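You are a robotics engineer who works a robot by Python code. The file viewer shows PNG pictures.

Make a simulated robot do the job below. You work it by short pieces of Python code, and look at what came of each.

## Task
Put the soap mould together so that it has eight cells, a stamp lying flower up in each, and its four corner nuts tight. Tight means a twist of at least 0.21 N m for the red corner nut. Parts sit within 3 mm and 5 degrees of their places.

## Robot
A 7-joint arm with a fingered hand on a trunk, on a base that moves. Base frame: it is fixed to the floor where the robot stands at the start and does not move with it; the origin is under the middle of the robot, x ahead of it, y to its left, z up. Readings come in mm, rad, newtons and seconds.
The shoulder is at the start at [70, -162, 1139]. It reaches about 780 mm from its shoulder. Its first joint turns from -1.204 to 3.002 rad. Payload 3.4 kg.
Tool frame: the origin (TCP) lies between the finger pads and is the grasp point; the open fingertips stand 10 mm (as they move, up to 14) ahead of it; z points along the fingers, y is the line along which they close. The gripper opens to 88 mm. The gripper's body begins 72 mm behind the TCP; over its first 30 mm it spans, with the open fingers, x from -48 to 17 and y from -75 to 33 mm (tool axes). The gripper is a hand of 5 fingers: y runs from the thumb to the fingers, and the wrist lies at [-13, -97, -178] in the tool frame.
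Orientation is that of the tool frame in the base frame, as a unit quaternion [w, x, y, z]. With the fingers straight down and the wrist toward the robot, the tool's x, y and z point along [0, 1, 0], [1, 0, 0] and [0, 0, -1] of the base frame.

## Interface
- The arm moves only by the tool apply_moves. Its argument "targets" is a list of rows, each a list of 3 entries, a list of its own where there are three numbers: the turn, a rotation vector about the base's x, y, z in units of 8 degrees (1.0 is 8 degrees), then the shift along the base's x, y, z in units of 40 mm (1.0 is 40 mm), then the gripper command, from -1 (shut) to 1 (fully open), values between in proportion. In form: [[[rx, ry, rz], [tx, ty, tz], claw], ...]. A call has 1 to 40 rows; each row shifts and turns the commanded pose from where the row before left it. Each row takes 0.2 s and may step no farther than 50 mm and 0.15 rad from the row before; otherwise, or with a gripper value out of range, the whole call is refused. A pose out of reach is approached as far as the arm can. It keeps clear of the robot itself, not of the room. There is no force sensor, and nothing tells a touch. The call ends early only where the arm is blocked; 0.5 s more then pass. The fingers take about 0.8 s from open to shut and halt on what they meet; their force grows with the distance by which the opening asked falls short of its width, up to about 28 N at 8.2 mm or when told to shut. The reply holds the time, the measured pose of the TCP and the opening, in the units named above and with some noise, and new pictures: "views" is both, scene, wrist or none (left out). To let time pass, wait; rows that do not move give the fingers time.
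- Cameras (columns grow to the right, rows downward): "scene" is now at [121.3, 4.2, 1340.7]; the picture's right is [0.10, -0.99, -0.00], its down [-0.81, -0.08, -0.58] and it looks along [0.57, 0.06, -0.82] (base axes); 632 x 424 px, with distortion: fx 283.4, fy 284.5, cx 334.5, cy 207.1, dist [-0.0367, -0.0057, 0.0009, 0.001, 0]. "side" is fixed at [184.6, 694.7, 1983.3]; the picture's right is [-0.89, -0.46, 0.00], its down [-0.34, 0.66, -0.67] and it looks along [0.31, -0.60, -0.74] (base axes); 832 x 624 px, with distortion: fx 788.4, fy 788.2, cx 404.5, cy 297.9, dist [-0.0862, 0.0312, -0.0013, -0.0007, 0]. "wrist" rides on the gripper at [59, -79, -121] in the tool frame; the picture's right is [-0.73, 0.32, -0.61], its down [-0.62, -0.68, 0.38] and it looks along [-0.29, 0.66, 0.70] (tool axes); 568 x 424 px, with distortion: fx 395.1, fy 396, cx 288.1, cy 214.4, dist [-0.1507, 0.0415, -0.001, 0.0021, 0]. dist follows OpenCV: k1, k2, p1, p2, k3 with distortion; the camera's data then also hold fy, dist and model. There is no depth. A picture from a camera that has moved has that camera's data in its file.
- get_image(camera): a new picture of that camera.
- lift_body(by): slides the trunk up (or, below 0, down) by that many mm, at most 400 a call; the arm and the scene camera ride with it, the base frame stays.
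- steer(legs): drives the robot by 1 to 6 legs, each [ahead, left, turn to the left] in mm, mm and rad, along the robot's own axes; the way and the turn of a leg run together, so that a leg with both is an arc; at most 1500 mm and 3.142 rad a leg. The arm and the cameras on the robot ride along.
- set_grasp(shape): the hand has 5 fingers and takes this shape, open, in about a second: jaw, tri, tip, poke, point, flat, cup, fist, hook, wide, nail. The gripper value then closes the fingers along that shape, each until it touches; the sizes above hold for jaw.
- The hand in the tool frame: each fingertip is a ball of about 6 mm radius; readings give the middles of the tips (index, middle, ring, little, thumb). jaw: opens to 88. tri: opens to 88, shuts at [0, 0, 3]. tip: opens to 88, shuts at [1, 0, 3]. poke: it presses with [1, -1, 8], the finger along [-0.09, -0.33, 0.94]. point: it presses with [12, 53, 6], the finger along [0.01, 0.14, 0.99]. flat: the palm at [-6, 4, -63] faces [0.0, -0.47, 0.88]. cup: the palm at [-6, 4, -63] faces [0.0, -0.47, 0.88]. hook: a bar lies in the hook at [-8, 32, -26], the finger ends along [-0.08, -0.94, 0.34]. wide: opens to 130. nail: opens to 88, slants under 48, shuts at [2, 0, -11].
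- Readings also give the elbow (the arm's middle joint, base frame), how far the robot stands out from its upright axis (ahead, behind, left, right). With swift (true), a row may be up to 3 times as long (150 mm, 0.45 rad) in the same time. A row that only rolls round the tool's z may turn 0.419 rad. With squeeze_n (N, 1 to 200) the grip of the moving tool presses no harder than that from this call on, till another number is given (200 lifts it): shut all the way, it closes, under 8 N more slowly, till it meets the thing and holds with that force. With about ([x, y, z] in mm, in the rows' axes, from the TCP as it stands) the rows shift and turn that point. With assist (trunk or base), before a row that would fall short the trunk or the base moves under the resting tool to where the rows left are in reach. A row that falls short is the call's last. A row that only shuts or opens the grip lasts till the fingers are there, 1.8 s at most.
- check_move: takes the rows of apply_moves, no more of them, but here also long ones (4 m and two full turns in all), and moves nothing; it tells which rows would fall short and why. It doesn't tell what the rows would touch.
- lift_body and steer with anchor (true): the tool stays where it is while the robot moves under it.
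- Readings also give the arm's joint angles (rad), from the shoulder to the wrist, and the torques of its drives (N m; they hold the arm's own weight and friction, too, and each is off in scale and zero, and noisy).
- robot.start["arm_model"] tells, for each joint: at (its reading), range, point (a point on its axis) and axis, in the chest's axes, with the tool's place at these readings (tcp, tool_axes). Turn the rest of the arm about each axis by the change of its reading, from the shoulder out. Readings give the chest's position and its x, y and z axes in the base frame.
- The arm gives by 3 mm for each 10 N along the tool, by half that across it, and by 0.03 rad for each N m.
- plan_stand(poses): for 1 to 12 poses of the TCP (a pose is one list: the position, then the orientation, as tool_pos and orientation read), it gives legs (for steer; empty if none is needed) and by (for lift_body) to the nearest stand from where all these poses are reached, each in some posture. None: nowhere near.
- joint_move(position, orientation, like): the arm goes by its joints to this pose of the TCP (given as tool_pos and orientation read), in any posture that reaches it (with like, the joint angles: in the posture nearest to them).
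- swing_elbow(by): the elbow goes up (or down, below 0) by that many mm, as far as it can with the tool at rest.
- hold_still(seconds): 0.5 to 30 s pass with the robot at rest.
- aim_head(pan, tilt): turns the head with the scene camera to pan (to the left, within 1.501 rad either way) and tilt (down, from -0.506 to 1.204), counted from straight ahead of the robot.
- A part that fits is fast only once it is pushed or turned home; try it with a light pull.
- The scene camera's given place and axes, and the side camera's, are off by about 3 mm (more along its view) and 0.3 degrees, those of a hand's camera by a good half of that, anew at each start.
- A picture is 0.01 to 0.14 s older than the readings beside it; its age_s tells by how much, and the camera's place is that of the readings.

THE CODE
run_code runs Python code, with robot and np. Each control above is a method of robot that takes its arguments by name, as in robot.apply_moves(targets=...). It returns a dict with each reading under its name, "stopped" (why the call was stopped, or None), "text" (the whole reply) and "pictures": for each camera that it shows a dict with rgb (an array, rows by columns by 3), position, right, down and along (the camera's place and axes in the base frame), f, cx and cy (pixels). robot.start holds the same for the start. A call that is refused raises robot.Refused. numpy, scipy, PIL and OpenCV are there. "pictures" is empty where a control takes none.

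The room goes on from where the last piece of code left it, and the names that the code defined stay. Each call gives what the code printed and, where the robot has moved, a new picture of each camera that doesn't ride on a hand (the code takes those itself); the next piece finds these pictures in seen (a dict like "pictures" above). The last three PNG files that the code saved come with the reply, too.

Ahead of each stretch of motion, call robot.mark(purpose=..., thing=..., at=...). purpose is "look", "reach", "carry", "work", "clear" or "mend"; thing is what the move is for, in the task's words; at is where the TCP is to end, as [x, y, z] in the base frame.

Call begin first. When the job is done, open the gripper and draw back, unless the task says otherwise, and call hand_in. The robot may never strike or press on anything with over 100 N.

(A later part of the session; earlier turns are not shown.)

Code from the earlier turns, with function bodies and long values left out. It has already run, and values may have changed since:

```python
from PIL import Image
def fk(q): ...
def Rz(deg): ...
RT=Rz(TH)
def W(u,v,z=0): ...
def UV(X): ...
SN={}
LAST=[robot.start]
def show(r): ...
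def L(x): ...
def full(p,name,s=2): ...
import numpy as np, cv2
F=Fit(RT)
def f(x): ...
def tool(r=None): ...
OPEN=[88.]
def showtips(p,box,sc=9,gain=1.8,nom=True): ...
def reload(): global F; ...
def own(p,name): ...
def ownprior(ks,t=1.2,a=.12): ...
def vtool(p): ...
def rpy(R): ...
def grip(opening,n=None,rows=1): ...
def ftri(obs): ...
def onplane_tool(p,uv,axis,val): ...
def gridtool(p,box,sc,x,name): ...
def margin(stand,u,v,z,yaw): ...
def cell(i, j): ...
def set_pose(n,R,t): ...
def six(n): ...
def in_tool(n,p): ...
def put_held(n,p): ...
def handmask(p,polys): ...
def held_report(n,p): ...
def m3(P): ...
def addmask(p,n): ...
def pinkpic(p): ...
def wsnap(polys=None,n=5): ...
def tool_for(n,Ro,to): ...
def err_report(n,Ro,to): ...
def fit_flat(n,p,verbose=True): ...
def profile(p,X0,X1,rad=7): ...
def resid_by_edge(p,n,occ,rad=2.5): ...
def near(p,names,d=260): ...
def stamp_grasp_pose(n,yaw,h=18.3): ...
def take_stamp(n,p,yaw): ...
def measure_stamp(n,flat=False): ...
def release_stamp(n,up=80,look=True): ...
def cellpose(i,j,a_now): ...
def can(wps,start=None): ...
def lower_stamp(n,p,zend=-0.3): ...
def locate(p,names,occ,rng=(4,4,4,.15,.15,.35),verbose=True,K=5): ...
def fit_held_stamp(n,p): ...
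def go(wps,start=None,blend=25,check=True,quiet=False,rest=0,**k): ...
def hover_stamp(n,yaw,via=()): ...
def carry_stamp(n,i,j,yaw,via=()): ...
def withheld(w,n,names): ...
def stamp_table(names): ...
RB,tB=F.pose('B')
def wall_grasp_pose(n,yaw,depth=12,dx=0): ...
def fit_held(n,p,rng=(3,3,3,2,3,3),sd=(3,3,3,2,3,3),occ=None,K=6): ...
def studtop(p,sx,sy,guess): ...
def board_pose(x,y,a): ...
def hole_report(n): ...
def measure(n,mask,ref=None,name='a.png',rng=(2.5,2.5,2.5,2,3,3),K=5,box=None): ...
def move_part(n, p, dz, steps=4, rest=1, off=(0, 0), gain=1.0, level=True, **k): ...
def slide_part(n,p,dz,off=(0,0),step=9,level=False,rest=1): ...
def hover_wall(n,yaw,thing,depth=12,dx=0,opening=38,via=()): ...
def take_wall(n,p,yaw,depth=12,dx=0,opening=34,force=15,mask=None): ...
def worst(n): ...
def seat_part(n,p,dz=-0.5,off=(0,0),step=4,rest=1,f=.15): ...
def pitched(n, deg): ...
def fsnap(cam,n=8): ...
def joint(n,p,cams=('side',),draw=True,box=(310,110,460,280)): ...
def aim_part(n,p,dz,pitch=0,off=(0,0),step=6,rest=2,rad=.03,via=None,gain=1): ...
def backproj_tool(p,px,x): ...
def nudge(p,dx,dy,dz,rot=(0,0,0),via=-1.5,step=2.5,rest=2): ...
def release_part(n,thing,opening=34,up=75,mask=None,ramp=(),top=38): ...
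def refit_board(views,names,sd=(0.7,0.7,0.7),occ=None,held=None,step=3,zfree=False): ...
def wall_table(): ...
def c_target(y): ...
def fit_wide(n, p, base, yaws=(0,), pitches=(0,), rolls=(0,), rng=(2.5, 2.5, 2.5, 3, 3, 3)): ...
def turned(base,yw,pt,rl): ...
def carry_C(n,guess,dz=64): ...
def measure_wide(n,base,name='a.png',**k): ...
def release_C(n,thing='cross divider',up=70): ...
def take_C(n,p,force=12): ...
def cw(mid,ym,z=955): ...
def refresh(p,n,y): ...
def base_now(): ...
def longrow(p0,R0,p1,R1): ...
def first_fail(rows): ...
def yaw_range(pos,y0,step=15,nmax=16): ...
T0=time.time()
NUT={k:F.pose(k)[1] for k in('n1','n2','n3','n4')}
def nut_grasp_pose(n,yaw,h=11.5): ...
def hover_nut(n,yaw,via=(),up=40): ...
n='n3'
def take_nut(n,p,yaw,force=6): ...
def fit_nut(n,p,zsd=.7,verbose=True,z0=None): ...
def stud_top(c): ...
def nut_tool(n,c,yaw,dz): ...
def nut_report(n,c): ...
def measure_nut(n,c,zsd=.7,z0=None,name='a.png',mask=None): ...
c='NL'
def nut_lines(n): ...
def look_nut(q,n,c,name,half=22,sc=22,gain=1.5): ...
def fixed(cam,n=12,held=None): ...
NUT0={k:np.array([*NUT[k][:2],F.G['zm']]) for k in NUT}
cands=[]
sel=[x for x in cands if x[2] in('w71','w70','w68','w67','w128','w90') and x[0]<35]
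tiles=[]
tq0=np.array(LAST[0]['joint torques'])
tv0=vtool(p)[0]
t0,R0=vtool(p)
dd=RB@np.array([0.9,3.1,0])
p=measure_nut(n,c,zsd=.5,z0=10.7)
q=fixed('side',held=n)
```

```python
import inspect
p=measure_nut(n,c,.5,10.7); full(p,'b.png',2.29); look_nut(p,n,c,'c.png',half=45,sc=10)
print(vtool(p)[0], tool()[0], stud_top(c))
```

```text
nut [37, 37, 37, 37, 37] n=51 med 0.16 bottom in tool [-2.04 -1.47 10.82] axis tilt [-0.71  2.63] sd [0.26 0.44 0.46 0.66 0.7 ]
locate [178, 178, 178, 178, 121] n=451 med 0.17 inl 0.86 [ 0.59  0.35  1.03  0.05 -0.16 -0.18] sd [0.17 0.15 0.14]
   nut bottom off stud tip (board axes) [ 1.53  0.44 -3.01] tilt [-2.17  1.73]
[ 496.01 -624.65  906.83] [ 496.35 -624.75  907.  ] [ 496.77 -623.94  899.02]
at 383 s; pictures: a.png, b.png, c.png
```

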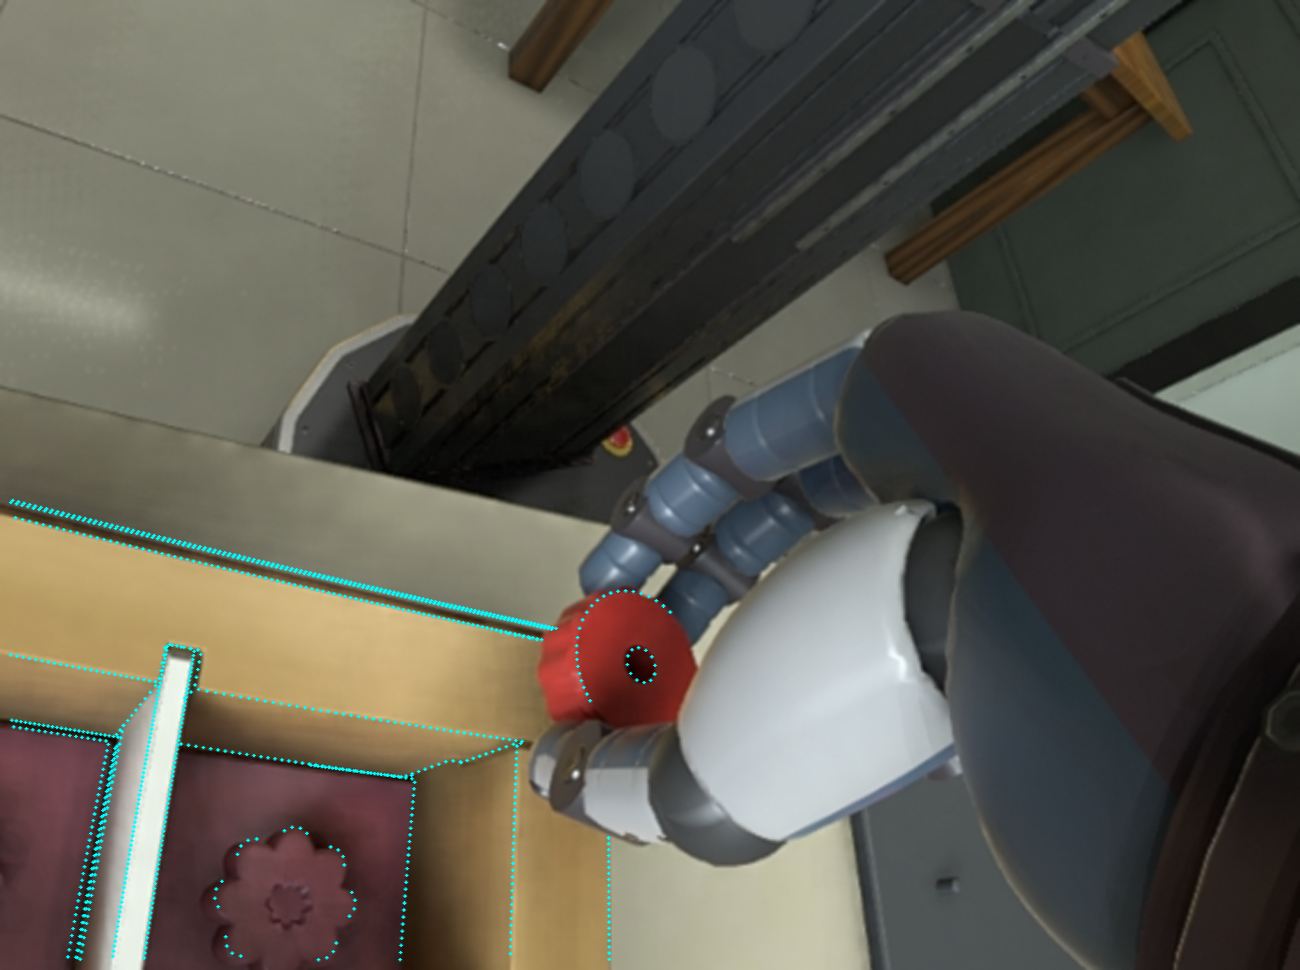

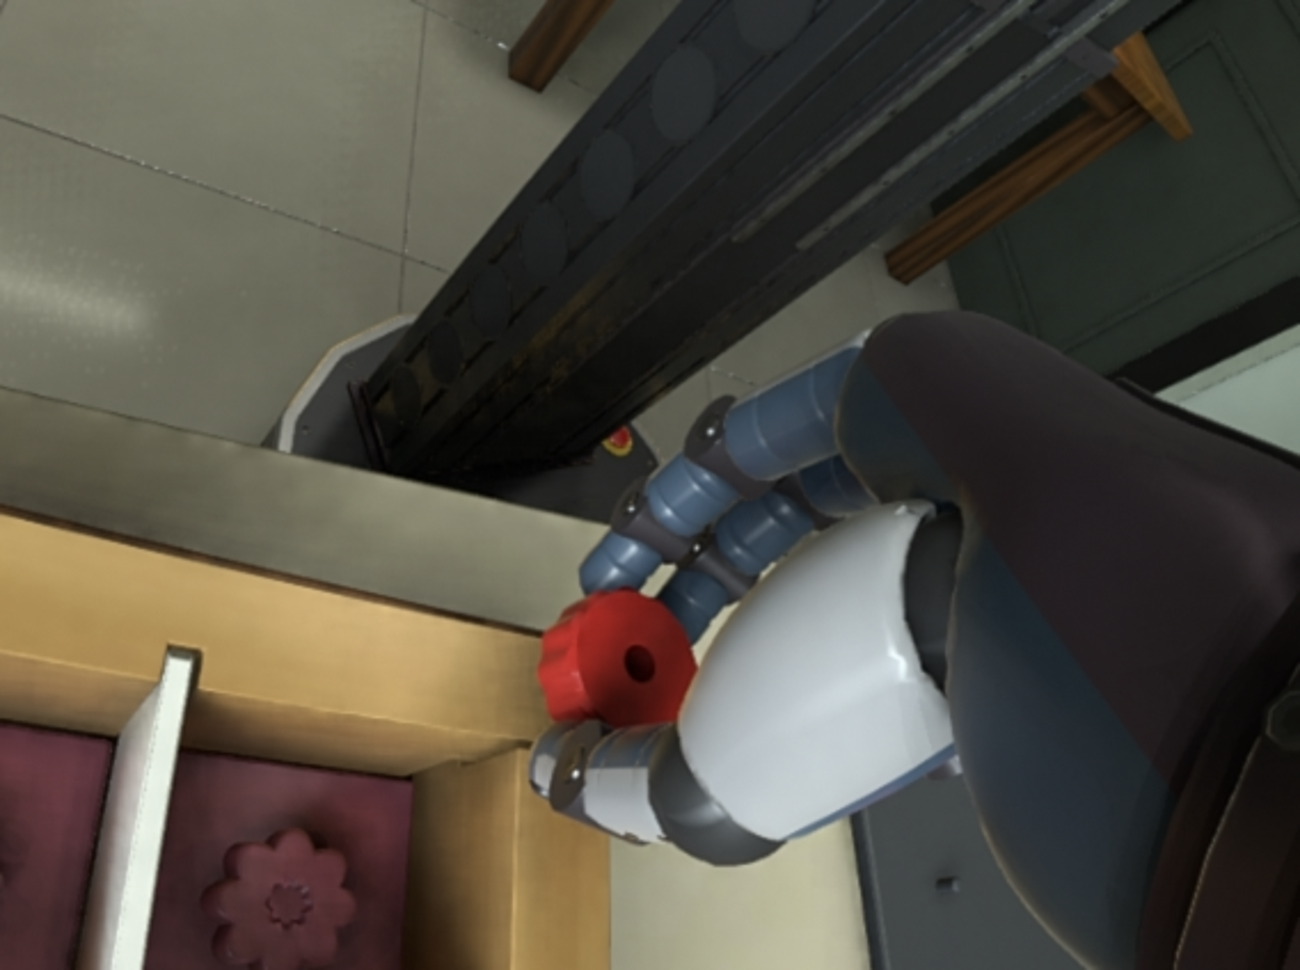

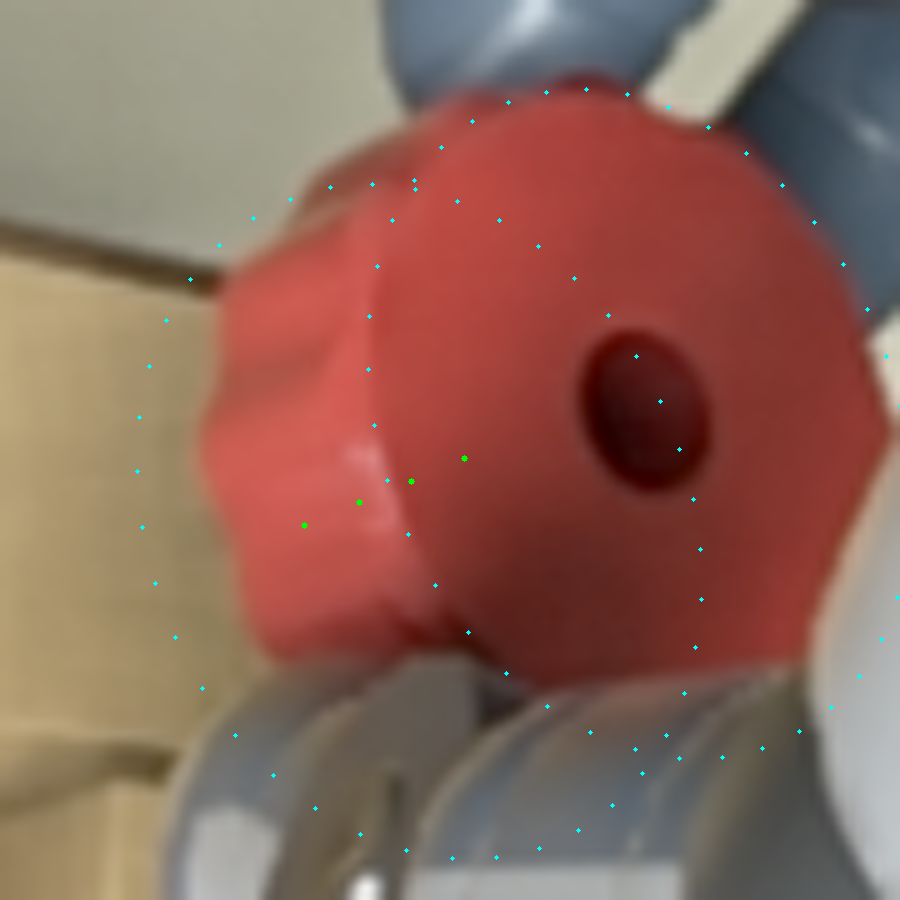

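```python
def tq(k=8):
    rs=[robot.get_image(camera='wrist') for _ in range(k)]
    T=np.array([r['joint torques'] for r in rs]); P=np.array([UV(r['tool_pos']) for r in rs]); return T.mean(0),T.std(0),P.mean(0)
np.set_printoptions(precision=3,suppress=True)
T0=tq(); print(T0)
t0,R0=tool(); 
robot.mark(purpose='carry',thing='corner nut',at=L(W(*(t0+[0,0,-4]))))
go([(t0+RB@[-.7,-.3,-4],R0,None,2.5)],start=(t0,R0),rest=2)
T1=tq(); print(T1, T1[0]-T0[0], T1[2]-T0[2])
p=measure_nut(n,c,.7,10.7)
```

```text
Traceback (most recent call last):
  File "code179", line 5, in <module>
    T0=tq(); print(T0)
  File "code179", line 3, in tq
    T=np.array([r['joint torques'] for r in rs]); P=np.array([UV(r['tool_pos']) for r in rs]); return T.mean(0),T.std(0),P.mean(0)
                ~^^^^^^^^^^^^^^^^^
KeyError: 'joint torques'
at 383 s; pictures: none, as the robot has not moved
```

```python
r=robot.get_image(camera='wrist'); print(r.keys()); print(r['text'])
r=robot.check_move(targets=[[[0,0,0],[0,0,0],-1]]); print(r.keys()); print(r['text'])
```

```text
dict_keys(['stopped', 'text', 'taken', 'pictures'])
taken
dict_keys(['stopped', 'text', 'every row is in reach', 'fingertips at the last pose, as now bent (base frame)', 'pictures'])
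every row is in reach
fingertips at the last pose, as now bent (base frame): [[697.0, -360.0, 905.0], [698.0, -344.0, 905.0], [719.0, -333.0, 962.0], [721.0, -323.0, 966.0], [732.0, -355.0, 906.0]]
at 383 s; pictures: scene, side
```

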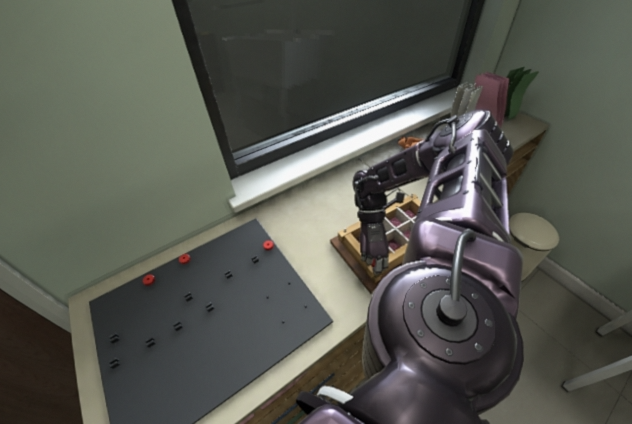

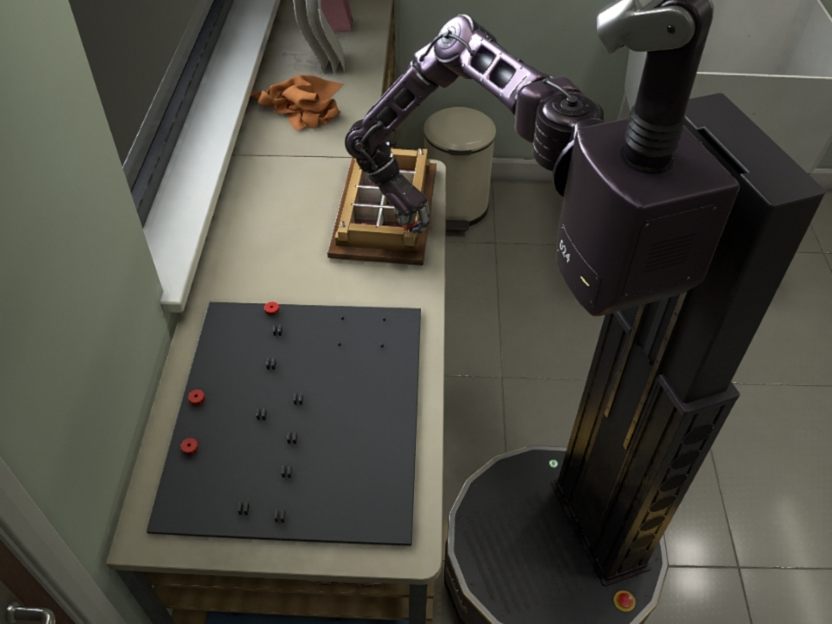

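```python
np.set_printoptions(precision=2,suppress=True)
t0,R0=tool(); 
robot.mark(purpose='carry',thing='corner nut',at=L(W(*(t0+[0,0,-4]))))
go([(t0+RB@[-.7,-.3,-4],R0,None,2.5)],start=(t0,R0),rest=2)
print(tool()[0]-t0, LAST[0]['fingertips'])
p=measure_nut(n,c,.7,10.7); look_nut(p,n,c,'c.png',half=45,sc=10)
```

```text
t 384.8 stop None tcp(uv) [ 495.98 -624.13  903.7 ] rpy [ -0.08   0.08 149.96] gap 21.5 base [ 136.5  -275.08] 20.74 chest z 1296.9
   q [1.529, 1.497, -2.381, 1.431, -0.974, 1.262, 0.497] tq [2.91, -0.19, 2.19, 0.67, 0.8, 0.68, 0.05] elbow [ 408.53 -668.2  1274.4 ]
[-0.37  0.62 -3.3 ] [[7.4, 14.8, 3.0], [-6.6, 16.6, 2.6], [-21.0, -4.1, -54.1], [-30.9, -4.8, -59.3], [0.2, -19.2, 2.0]]
nut [39, 39, 39, 39, 39] n=56 med 0.18 bottom in tool [-2.04 -1.8  10.93] axis tilt [-0.32  1.45] sd [0.32 0.53 0.6  0.68 0.67]
locate [184, 184, 184, 183, 120] n=452 med 0.15 inl 0.86 [ 0.76 -0.85 -0.82  0.04 -0.14 -0.2 ] sd [0.17 0.14 0.13]
   nut bottom off stud tip (board axes) [ 2.06  0.01 -7.79] tilt [-1.34  0.97]
at 385 s; pictures: scene, side, a.png, c.png
```

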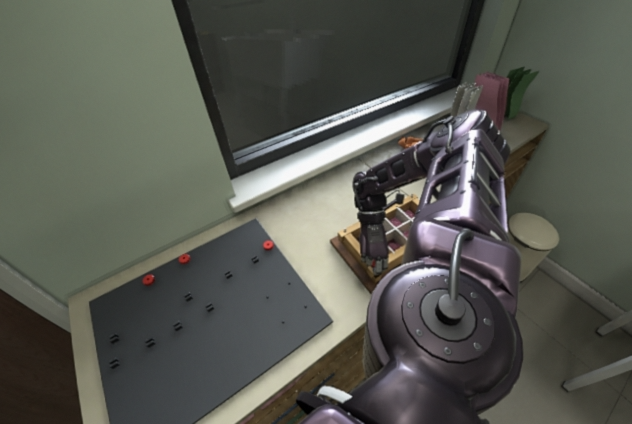

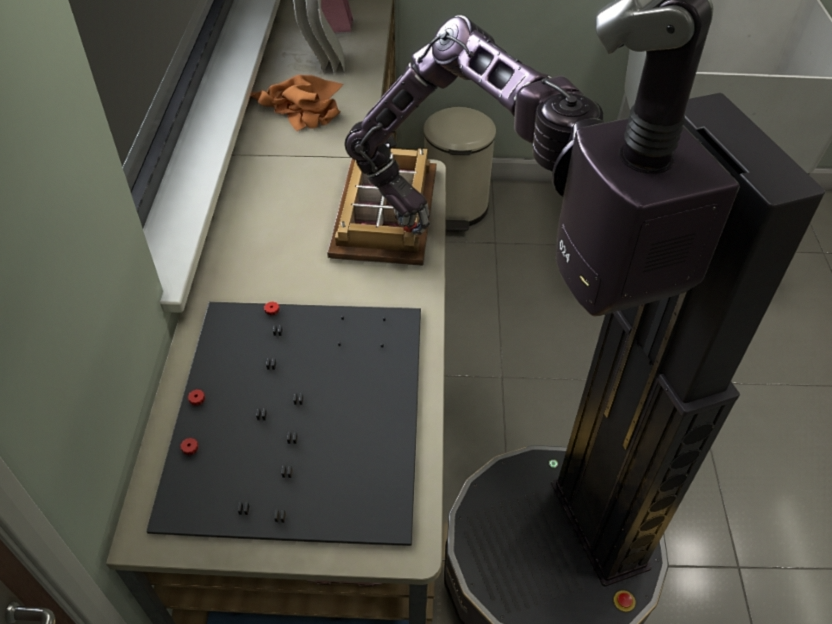

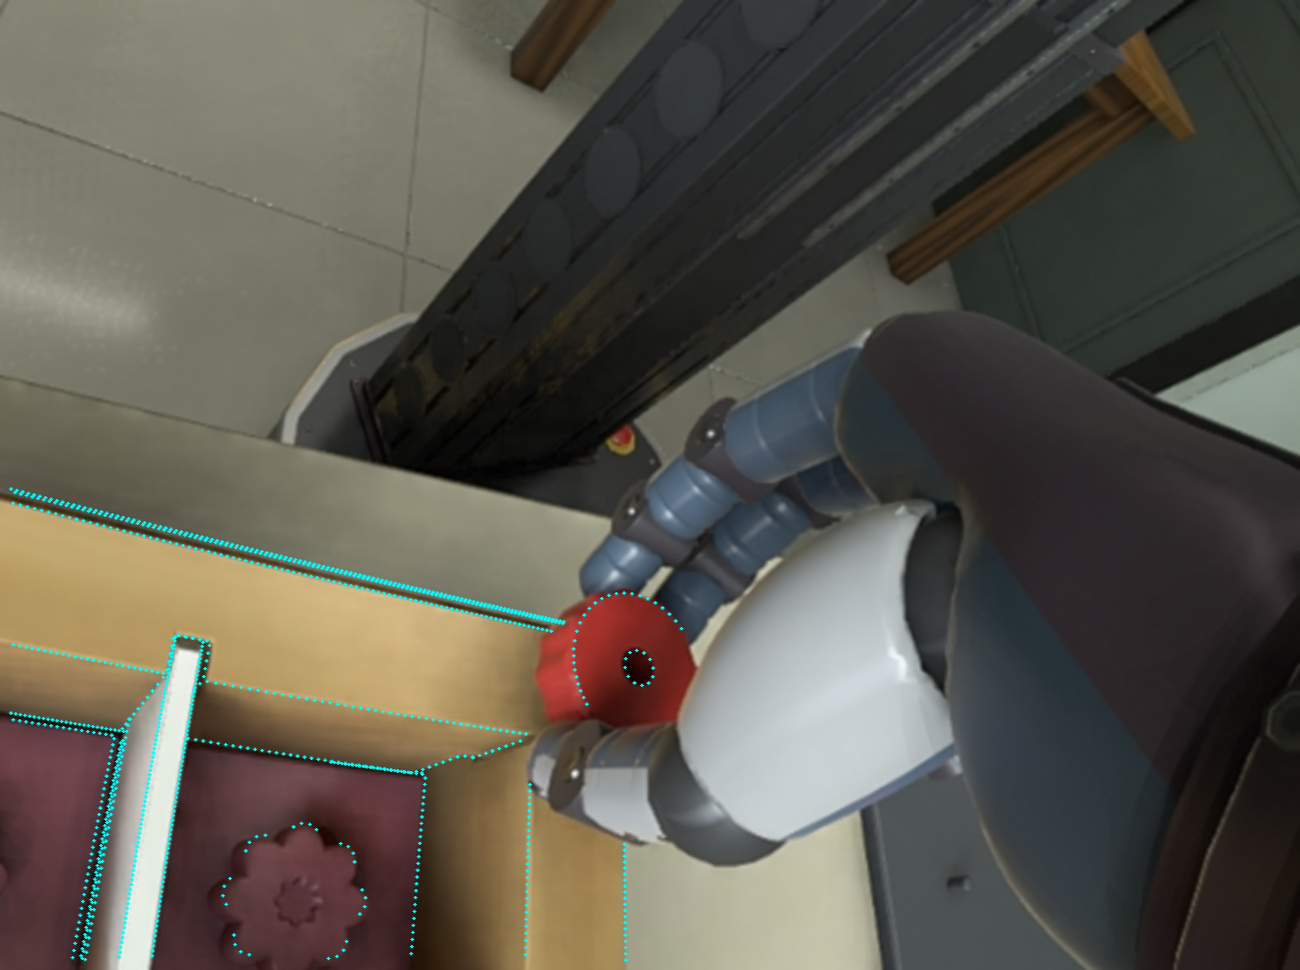

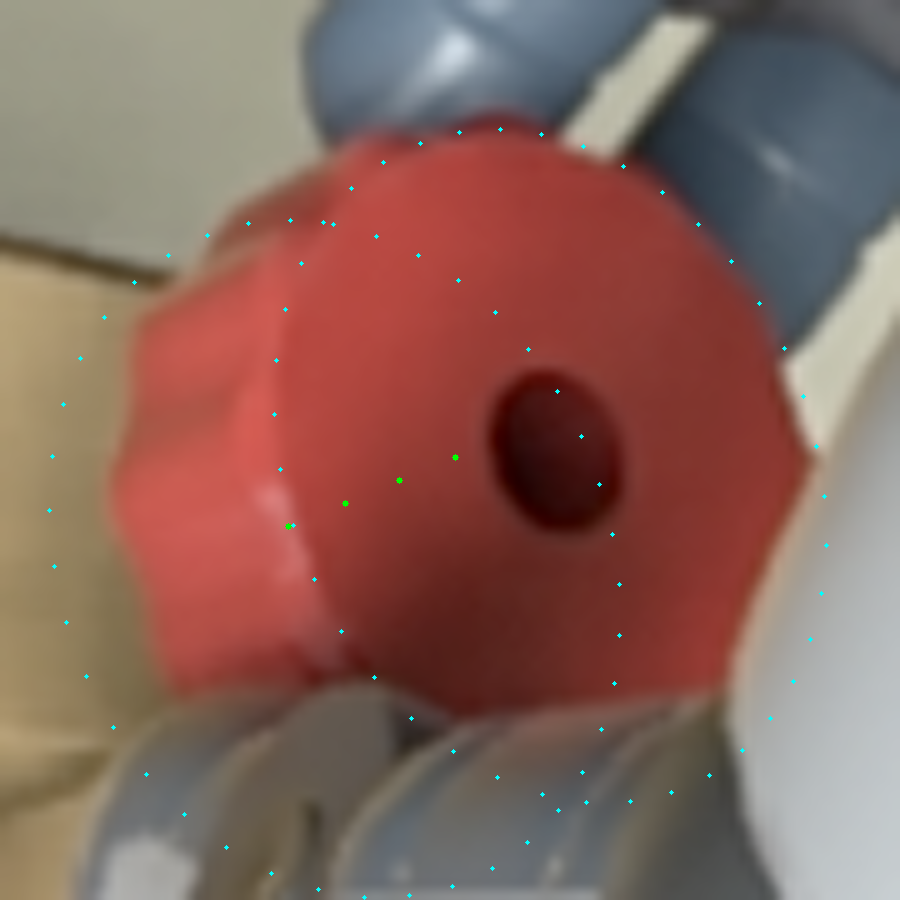

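```python
def jac(r,pt_tool=(0,0,0)):
    q=np.array(r['joint angles']); t,R,pts,axs=fk(q); C=RT.T@np.array(r['chest axes']).T
    x=t+R@np.array(pt_tool,float)
    return np.array([np.r_[C@np.cross(a,(x-P_)/1000),C@a] for P_,a in zip(pts,axs)])   # tau = J @ wrench exerted by the hand
TSD=np.array([.45,.45,.2,.25,.08,.08,.03])
def wrench(r,tq0,pt=(0,0,5),msd=.08):
    J=jac(r,pt); d=np.array(r['joint torques'])-tq0
    A=np.vstack([J/TSD[:,None],np.diag([1/20,1/20,1/20,1/msd,1/msd,1/1.])]); b=np.r_[d/TSD,np.zeros(6)]
    w=np.linalg.lstsq(A,b,rcond=None)[0]; sd=np.sqrt(np.diag(np.linalg.inv(A.T@A)))
    print('   wrench by hand F(board)',w[:3]@RB,'M',w[3:]@RB,'sd',sd,'res',d-J@w); return w
print(jac(LAST[0]))
wrench(LAST[0],np.array([3.86,-0.08,2.49,0.19,0.56,0.55,0.06]))
r0=LAST[0]; t0,R0=tool(); 
go([(t0+RB@[-1.0,0,-3.5],R0,None,2.5)],start=(t0,R0),rest=2)
print(tool()[0]-t0, LAST[0]['fingertips']); wrench(LAST[0],np.array(r0['joint torques']))
p=measure_nut(n,c,.7,10.7); look_nut(p,n,c,'c.png',half=45,sc=10)
```

```text
[[ 0.37  0.14  0.14  0.35 -0.94 -0.  ]
 [-0.22 -0.25  0.01 -0.04 -0.01 -1.  ]
 [ 0.36  0.16  0.12  0.42 -0.91 -0.  ]
 [-0.15  0.31  0.01  0.69  0.31  0.66]
 [ 0.    0.18  0.04  0.65  0.15 -0.75]
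 [-0.18 -0.01  0.09  0.11  0.95  0.29]
 [-0.02 -0.02  0.01 -0.52  0.3  -0.8 ]]
   wrench by hand F(board) [-1.36  1.23 -1.14] M [ 0.02  0.   -0.01] sd [0.45 0.49 0.89 0.07 0.08 0.05] res [-0.5  -0.05  0.07 -0.13  0.02  0.01 -0.  ]
t 386.0 stop None tcp(uv) [ 496.42 -623.9   900.7 ] rpy [ -0.17   0.15 149.79] gap 20.7 base [ 136.5  -275.08] 20.74 chest z 1295.5
   q [1.482, 1.503, -2.323, 1.433, -0.983, 1.269, 0.504] tq [2.85, 0.05, 1.97, 1.12, 0.87, 0.33, -0.02] elbow [ 407.15 -673.73 1271.8 ]
[ 0.44  0.23 -3.  ] [[7.4, 14.8, 3.0], [-6.4, 15.6, 2.9], [-21.6, -3.7, -54.8], [-30.9, -4.8, -59.3], [1.2, -18.7, 2.6]]
   wrench by hand F(board) [-0.07  1.07 -3.42] M [ 0.02 -0.02  0.  ] sd [0.45 0.49 0.88 0.07 0.08 0.05] res [ 0.25  0.62 -0.    0.13 -0.   -0.02 -0.  ]
nut [33, 33, 33, 33, 33] n=48 med 0.17 bottom in tool [-2.19 -1.2  10.7 ] axis tilt [0.2  1.02] sd [0.32 0.57 0.59 0.76 0.77]
locate [185, 185, 185, 184, 180] n=447 med 0.17 inl 0.88 [ 0.36  0.19 -0.22  0.01 -0.09 -0.18] sd [0.17 0.14 0.13]
   nut bottom off stud tip (board axes) [ 1.5   0.86 -8.79] tilt [-1.26  0.24]
at 386 s; pictures: scene, side, a.png, c.png
```

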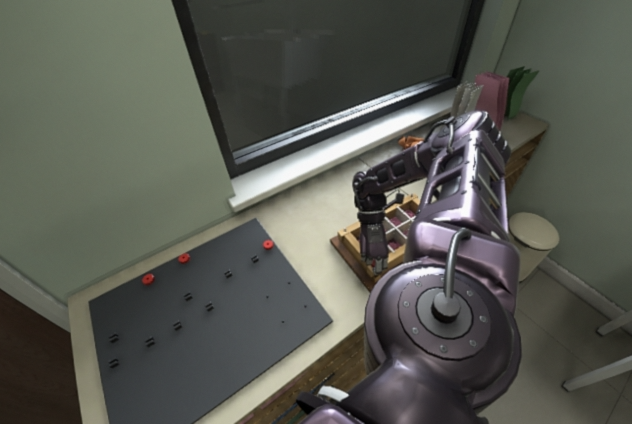

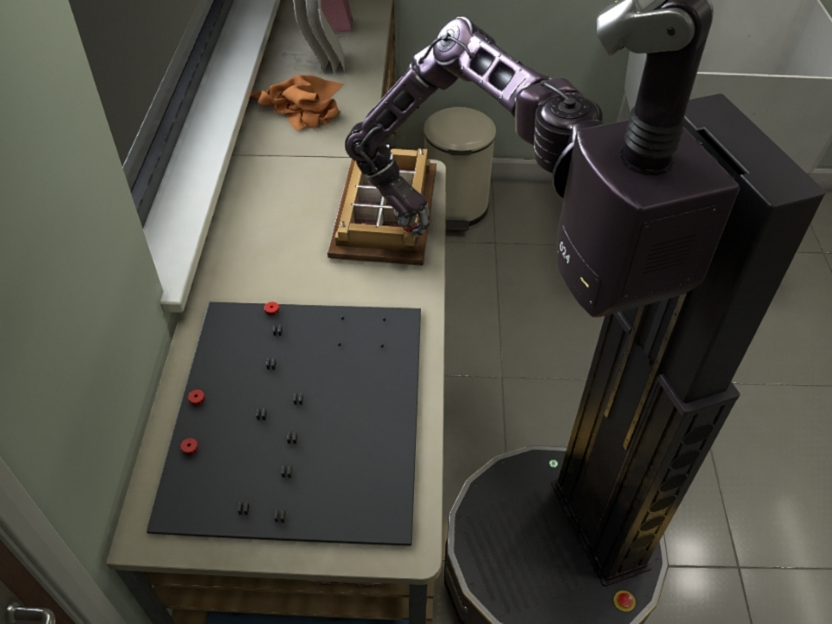

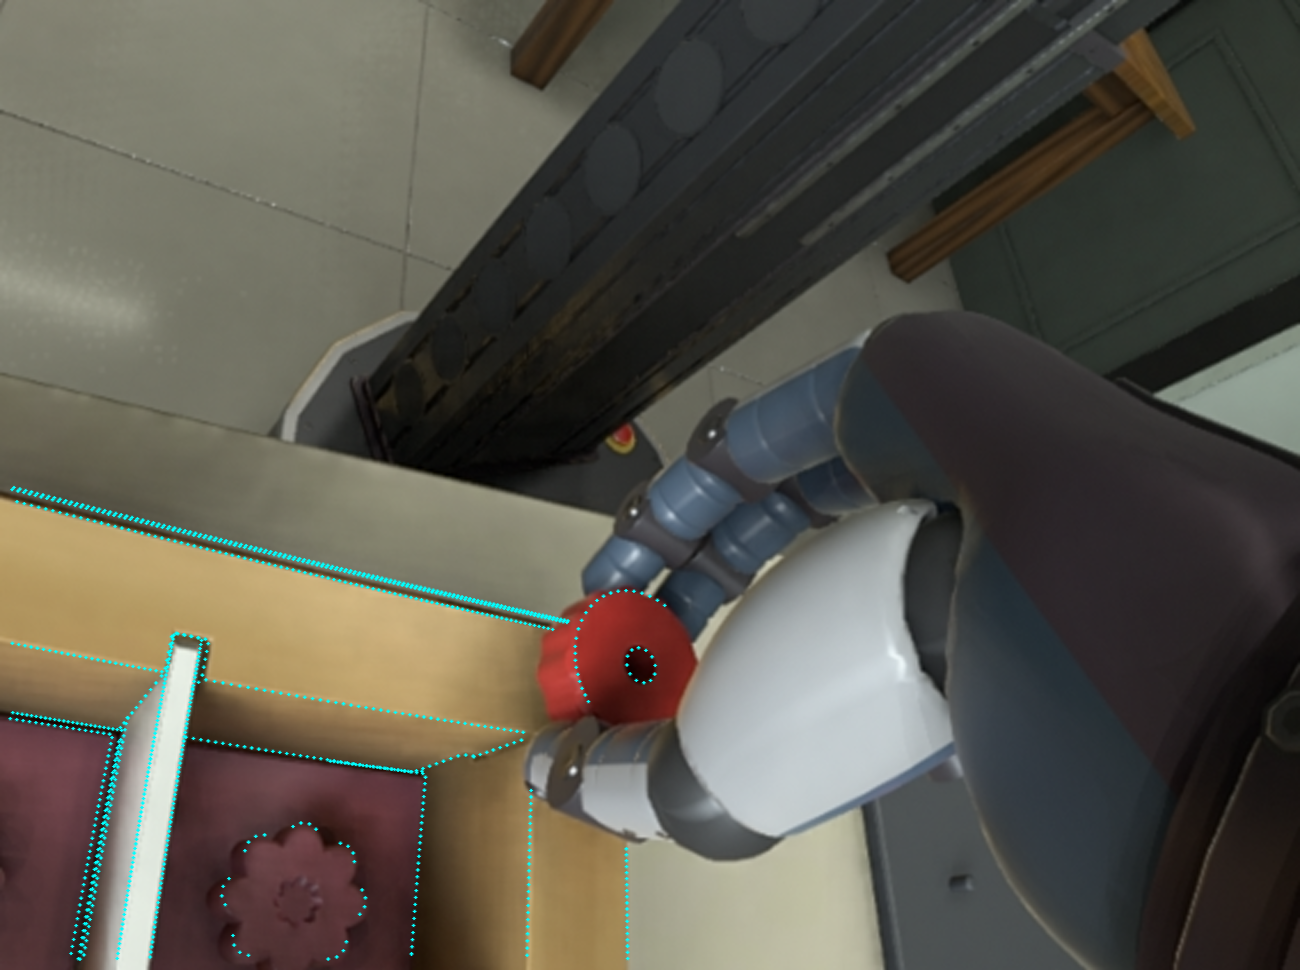

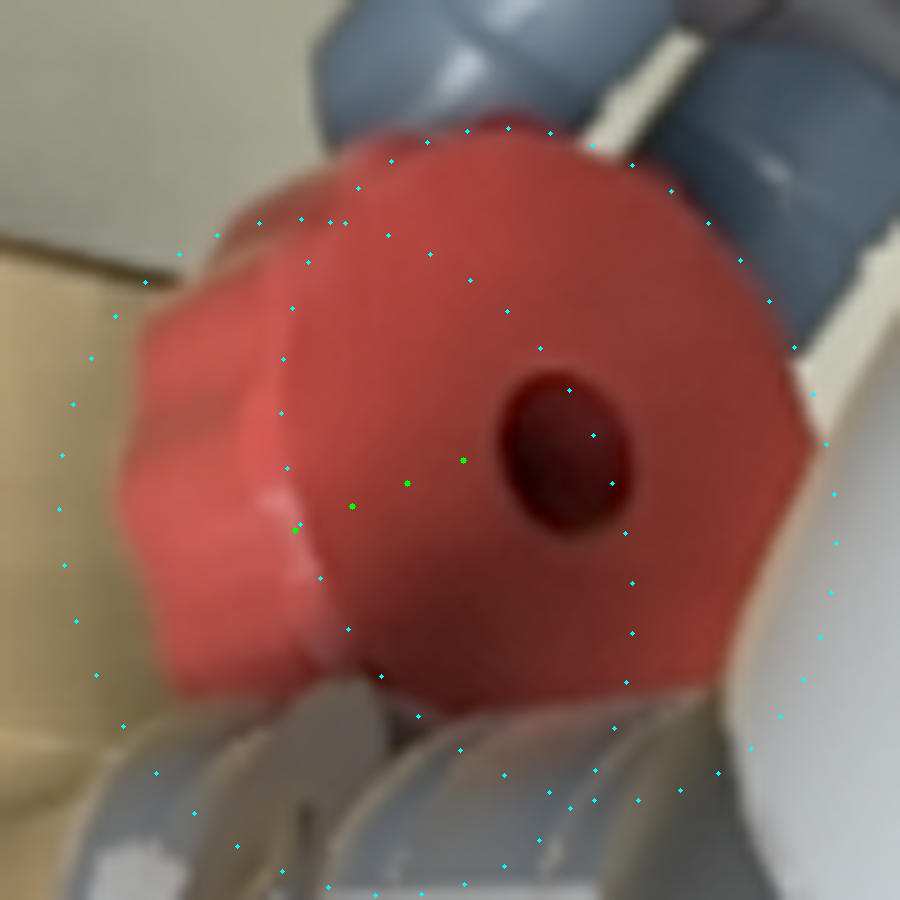

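```python
def turn_rows(deg,off,dz=0.,step=.14,claw=-1,R0=None,ease=True,dxy=(0,0)):
    R0=tool()[1] if R0 is None else R0; a=np.radians(abs(deg)); T=a/step; e=min(1.5,T/2) if ease else 0; k=int(np.ceil(T+e)); tt=np.linspace(0,T+e,k+1)
    s=(np.where(tt<e,tt**2/(2*e),np.where(tt>T,T-(T+e-tt)**2/(2*e),tt-e/2)) if ease else tt)/T
    o=R0@np.array([off[0],off[1],0.]); X=np.array([-(Rz(deg*x)@o)+np.array([dxy[0],dxy[1],dz])*x for x in s])
    return [[[0,0,float(deg*(s[i+1]-s[i])/8)],(RT@(X[i+1]-X[i])/40).tolist(),claw] for i in range(k)]
def run(rows,rest=0,**k):
    rows=rows+[[[0,0,0],[0,0,0],rows[-1][2]]]*rest
    ck=robot.check_move(targets=rows[:40])
    if 'every row is in reach' not in ck['text']: print(ck['text']); raise RuntimeError('out of reach')
    for i in range(0,len(rows),40):
        r=robot.apply_moves(targets=rows[i:i+40],views='none',**k)
        if r['stopped']: break
    OPEN[0]=(rows[-1][2]+1)*44; show(r); print('   tips',r['fingertips'][:2],r['fingertips'][4],'roll room',r['joints allow a turn about the tool\'s z of']); return r
robot.mark(purpose='work',thing='corner nut',at=L(W(*tool()[0])))
r=run(turn_rows(-70,(-1.3,-1.1),dz=0,step=.13),rest=2)
p=measure_nut(n,c,.7,10.7); look_nut(p,n,c,'c.png',half=45,sc=10)
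```

```text
t 388.7 stop None tcp(uv) [ 495.74 -621.59  899.  ] rpy [-0.23  0.03 79.96] gap 20.4 base [ 136.5  -275.08] 20.74 chest z 1296.9
   q [1.306, 1.756, -2.251, 1.546, -0.429, 0.745, 0.993] tq [0.34, 1.73, 1.24, 0.84, 0.37, 0.59, 0.08] elbow [ 328.68 -696.5  1288.8 ]
   tips [[7.4, 14.8, 3.0], [-7.0, 15.9, 2.3]] [-0.7, -19.1, 2.2] roll room [2.967, -2.967]
nut [36, 36, 36, 36, 13] n=47 med 0.09 bottom in tool [-4.03 -0.1  10.48] axis tilt [-0.05 -0.08] sd [0.47 0.47 0.58 0.73 0.75]
locate [142, 142, 139, 132, 117] n=432 med 0.22 inl 0.81 [ 0.72 -0.55 -1.31 -0.05 -0.03  0.14] sd [0.14 0.29 0.21]
   nut bottom off stud tip (board axes) [  2.84   1.37 -10.56] tilt [-0.22  0.05]
at 389 s; pictures: scene, side, a.png, c.png
```

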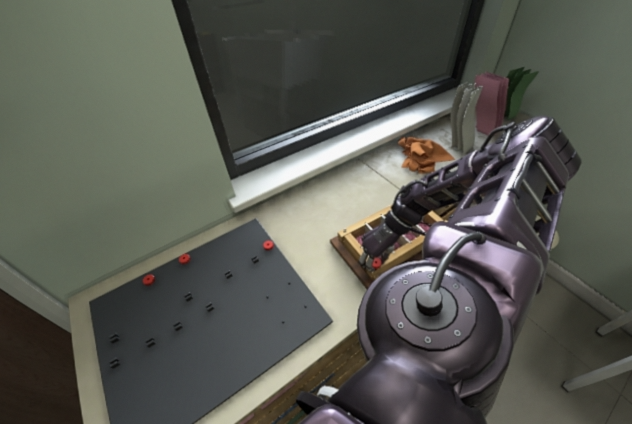

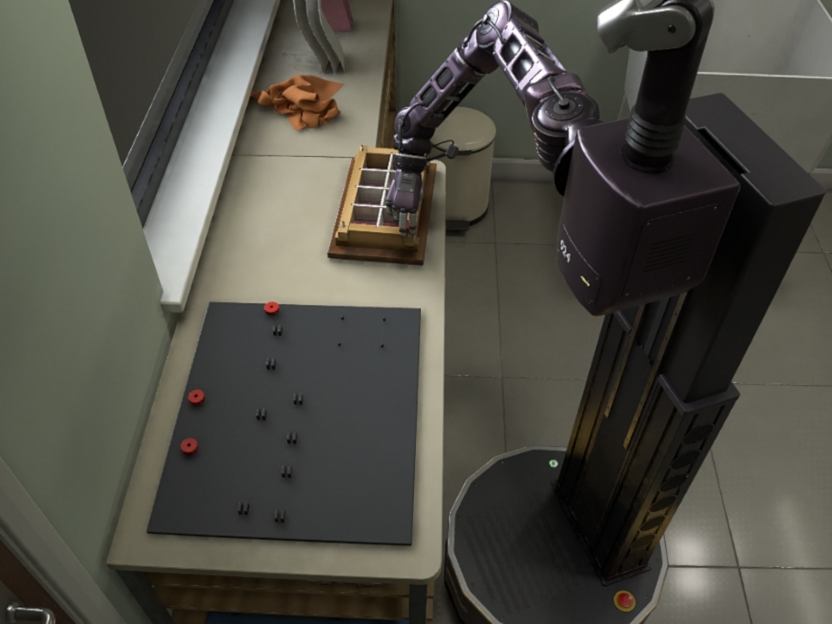

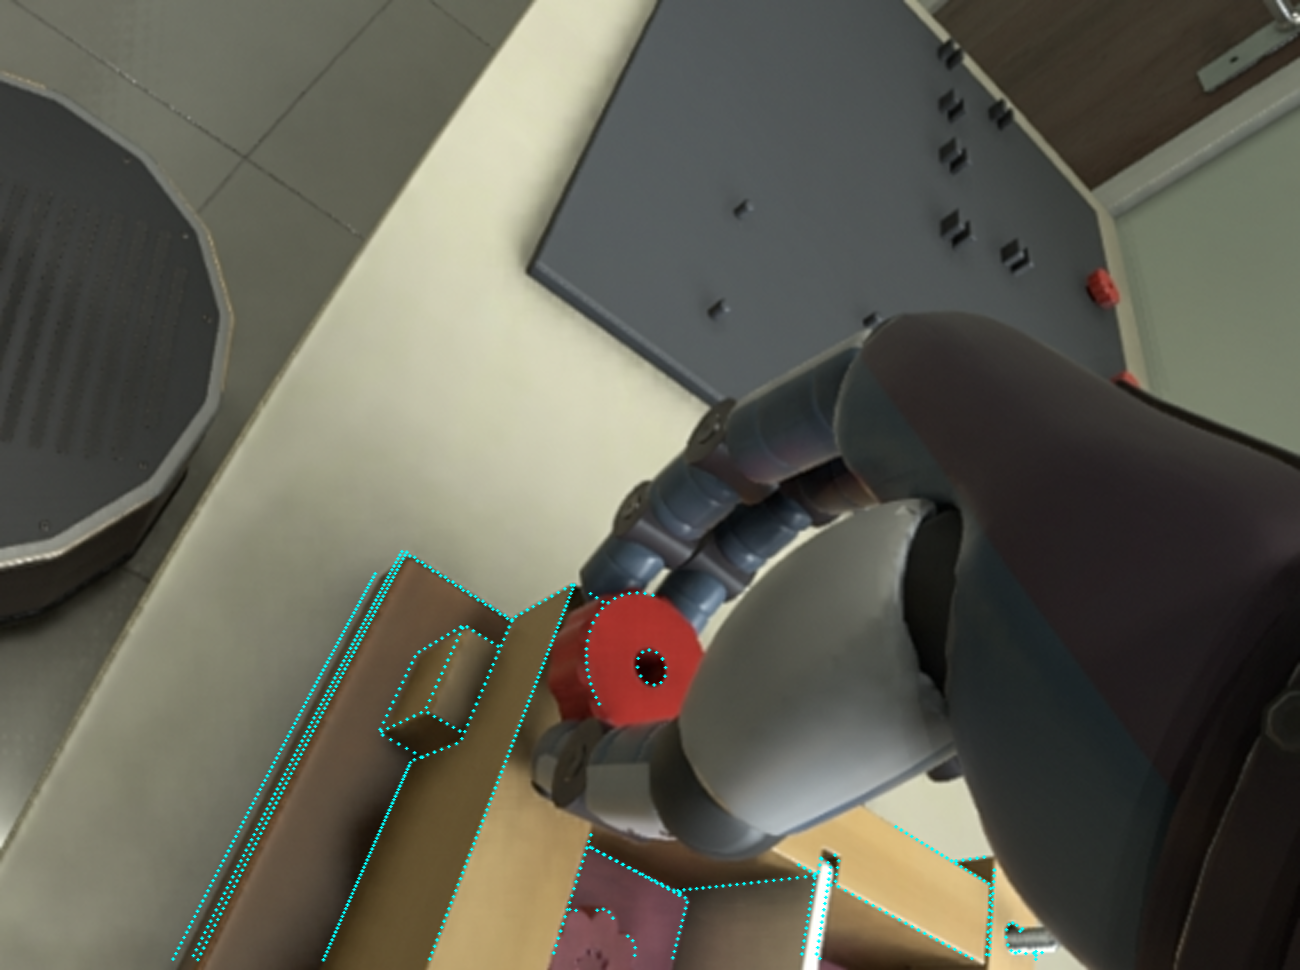

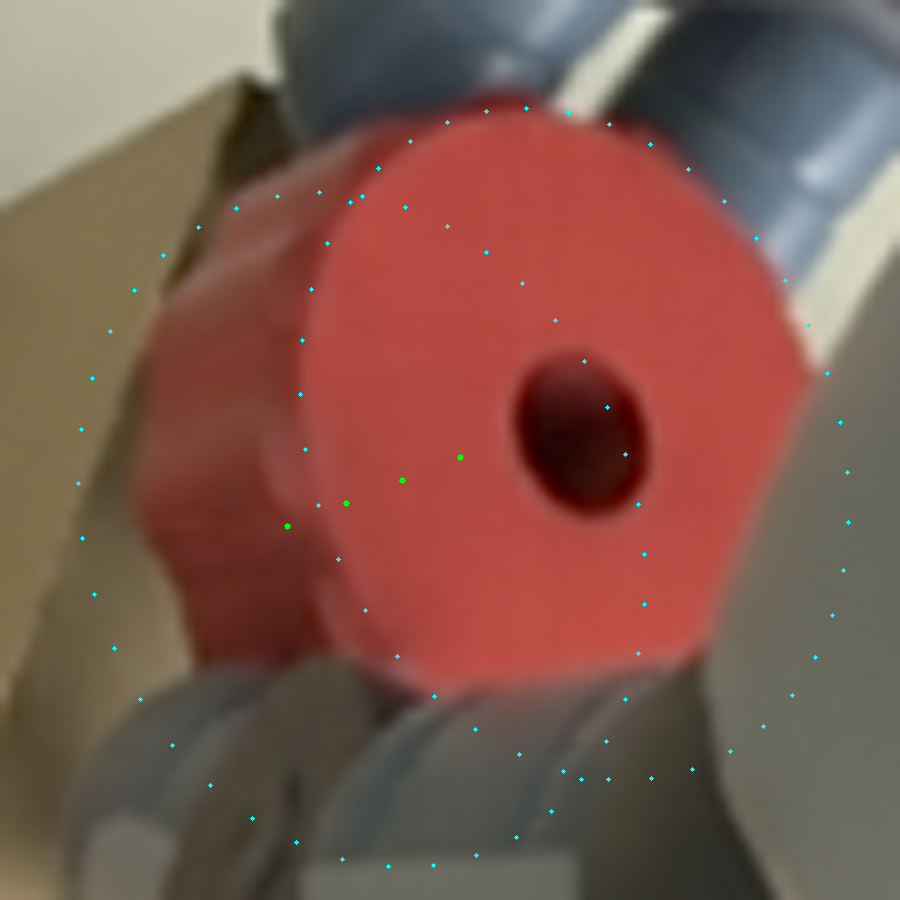

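```python
NV=[]
def nutray(p,n,c):
    R,t=F.pose(n); top=t+R[:,2]*14.77; cam=F.cam(p)[1] if hasattr(F,'cam') else None
    return top,cam
print([m for m in dir(F) if not m.startswith('_')])
pA=p
r=run(turn_rows(-155,(-1.8,-1.2),dz=0,step=.13),rest=2)
p=measure_nut(n,c,1.,9); look_nut(p,n,c,'c.png',half=45,sc=10)
```

```text
['G', 'RT', 'add', 'cam', 'draw', 'edges', 'kind', 'last', 'match', 'multi', 'on', 'onz', 'pose', 'proj', 'ray', 'res1', 'samples', 'score', 'sd', 'search', 'solve', 'st']
t 394.0 stop None tcp(uv) [ 497.86 -622.25  900.9 ] rpy [ -0.08  -0.22 -75.11] gap 20.5 base [ 136.5  -275.08] 20.74 chest z 1295.5
   q [1.497, 1.597, -2.473, 2.149, 0.515, -1.368, 2.686] tq [1.31, 0.93, 1.24, 1.51, 0.25, -0.33, -0.05] elbow [ 372.9  -684.85 1274.4 ]
   tips [[7.8, 15.3, 2.8], [-7.2, 17.1, 2.8]] [0.6, -17.8, 3.0] roll room [0.524, -5.585]
nut [29, 29, 29, 28, 27] n=42 med 0.18 bottom in tool [-2.51 -0.38  9.76] axis tilt [-0.4   0.82] sd [0.34 0.8  0.82 0.85 0.84]
locate [547, 547, 547, 547, 546] n=1313 med 0.22 inl 0.76 [-0.5  -0.06 -0.42  0.    0.13 -0.06] sd [0.12 0.05 0.1 ]
   nut bottom off stud tip (board axes) [-0.22  0.38 -8.5 ] tilt [-0.14 -0.71]
at 394 s; pictures: scene, side, a.png, c.png
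```

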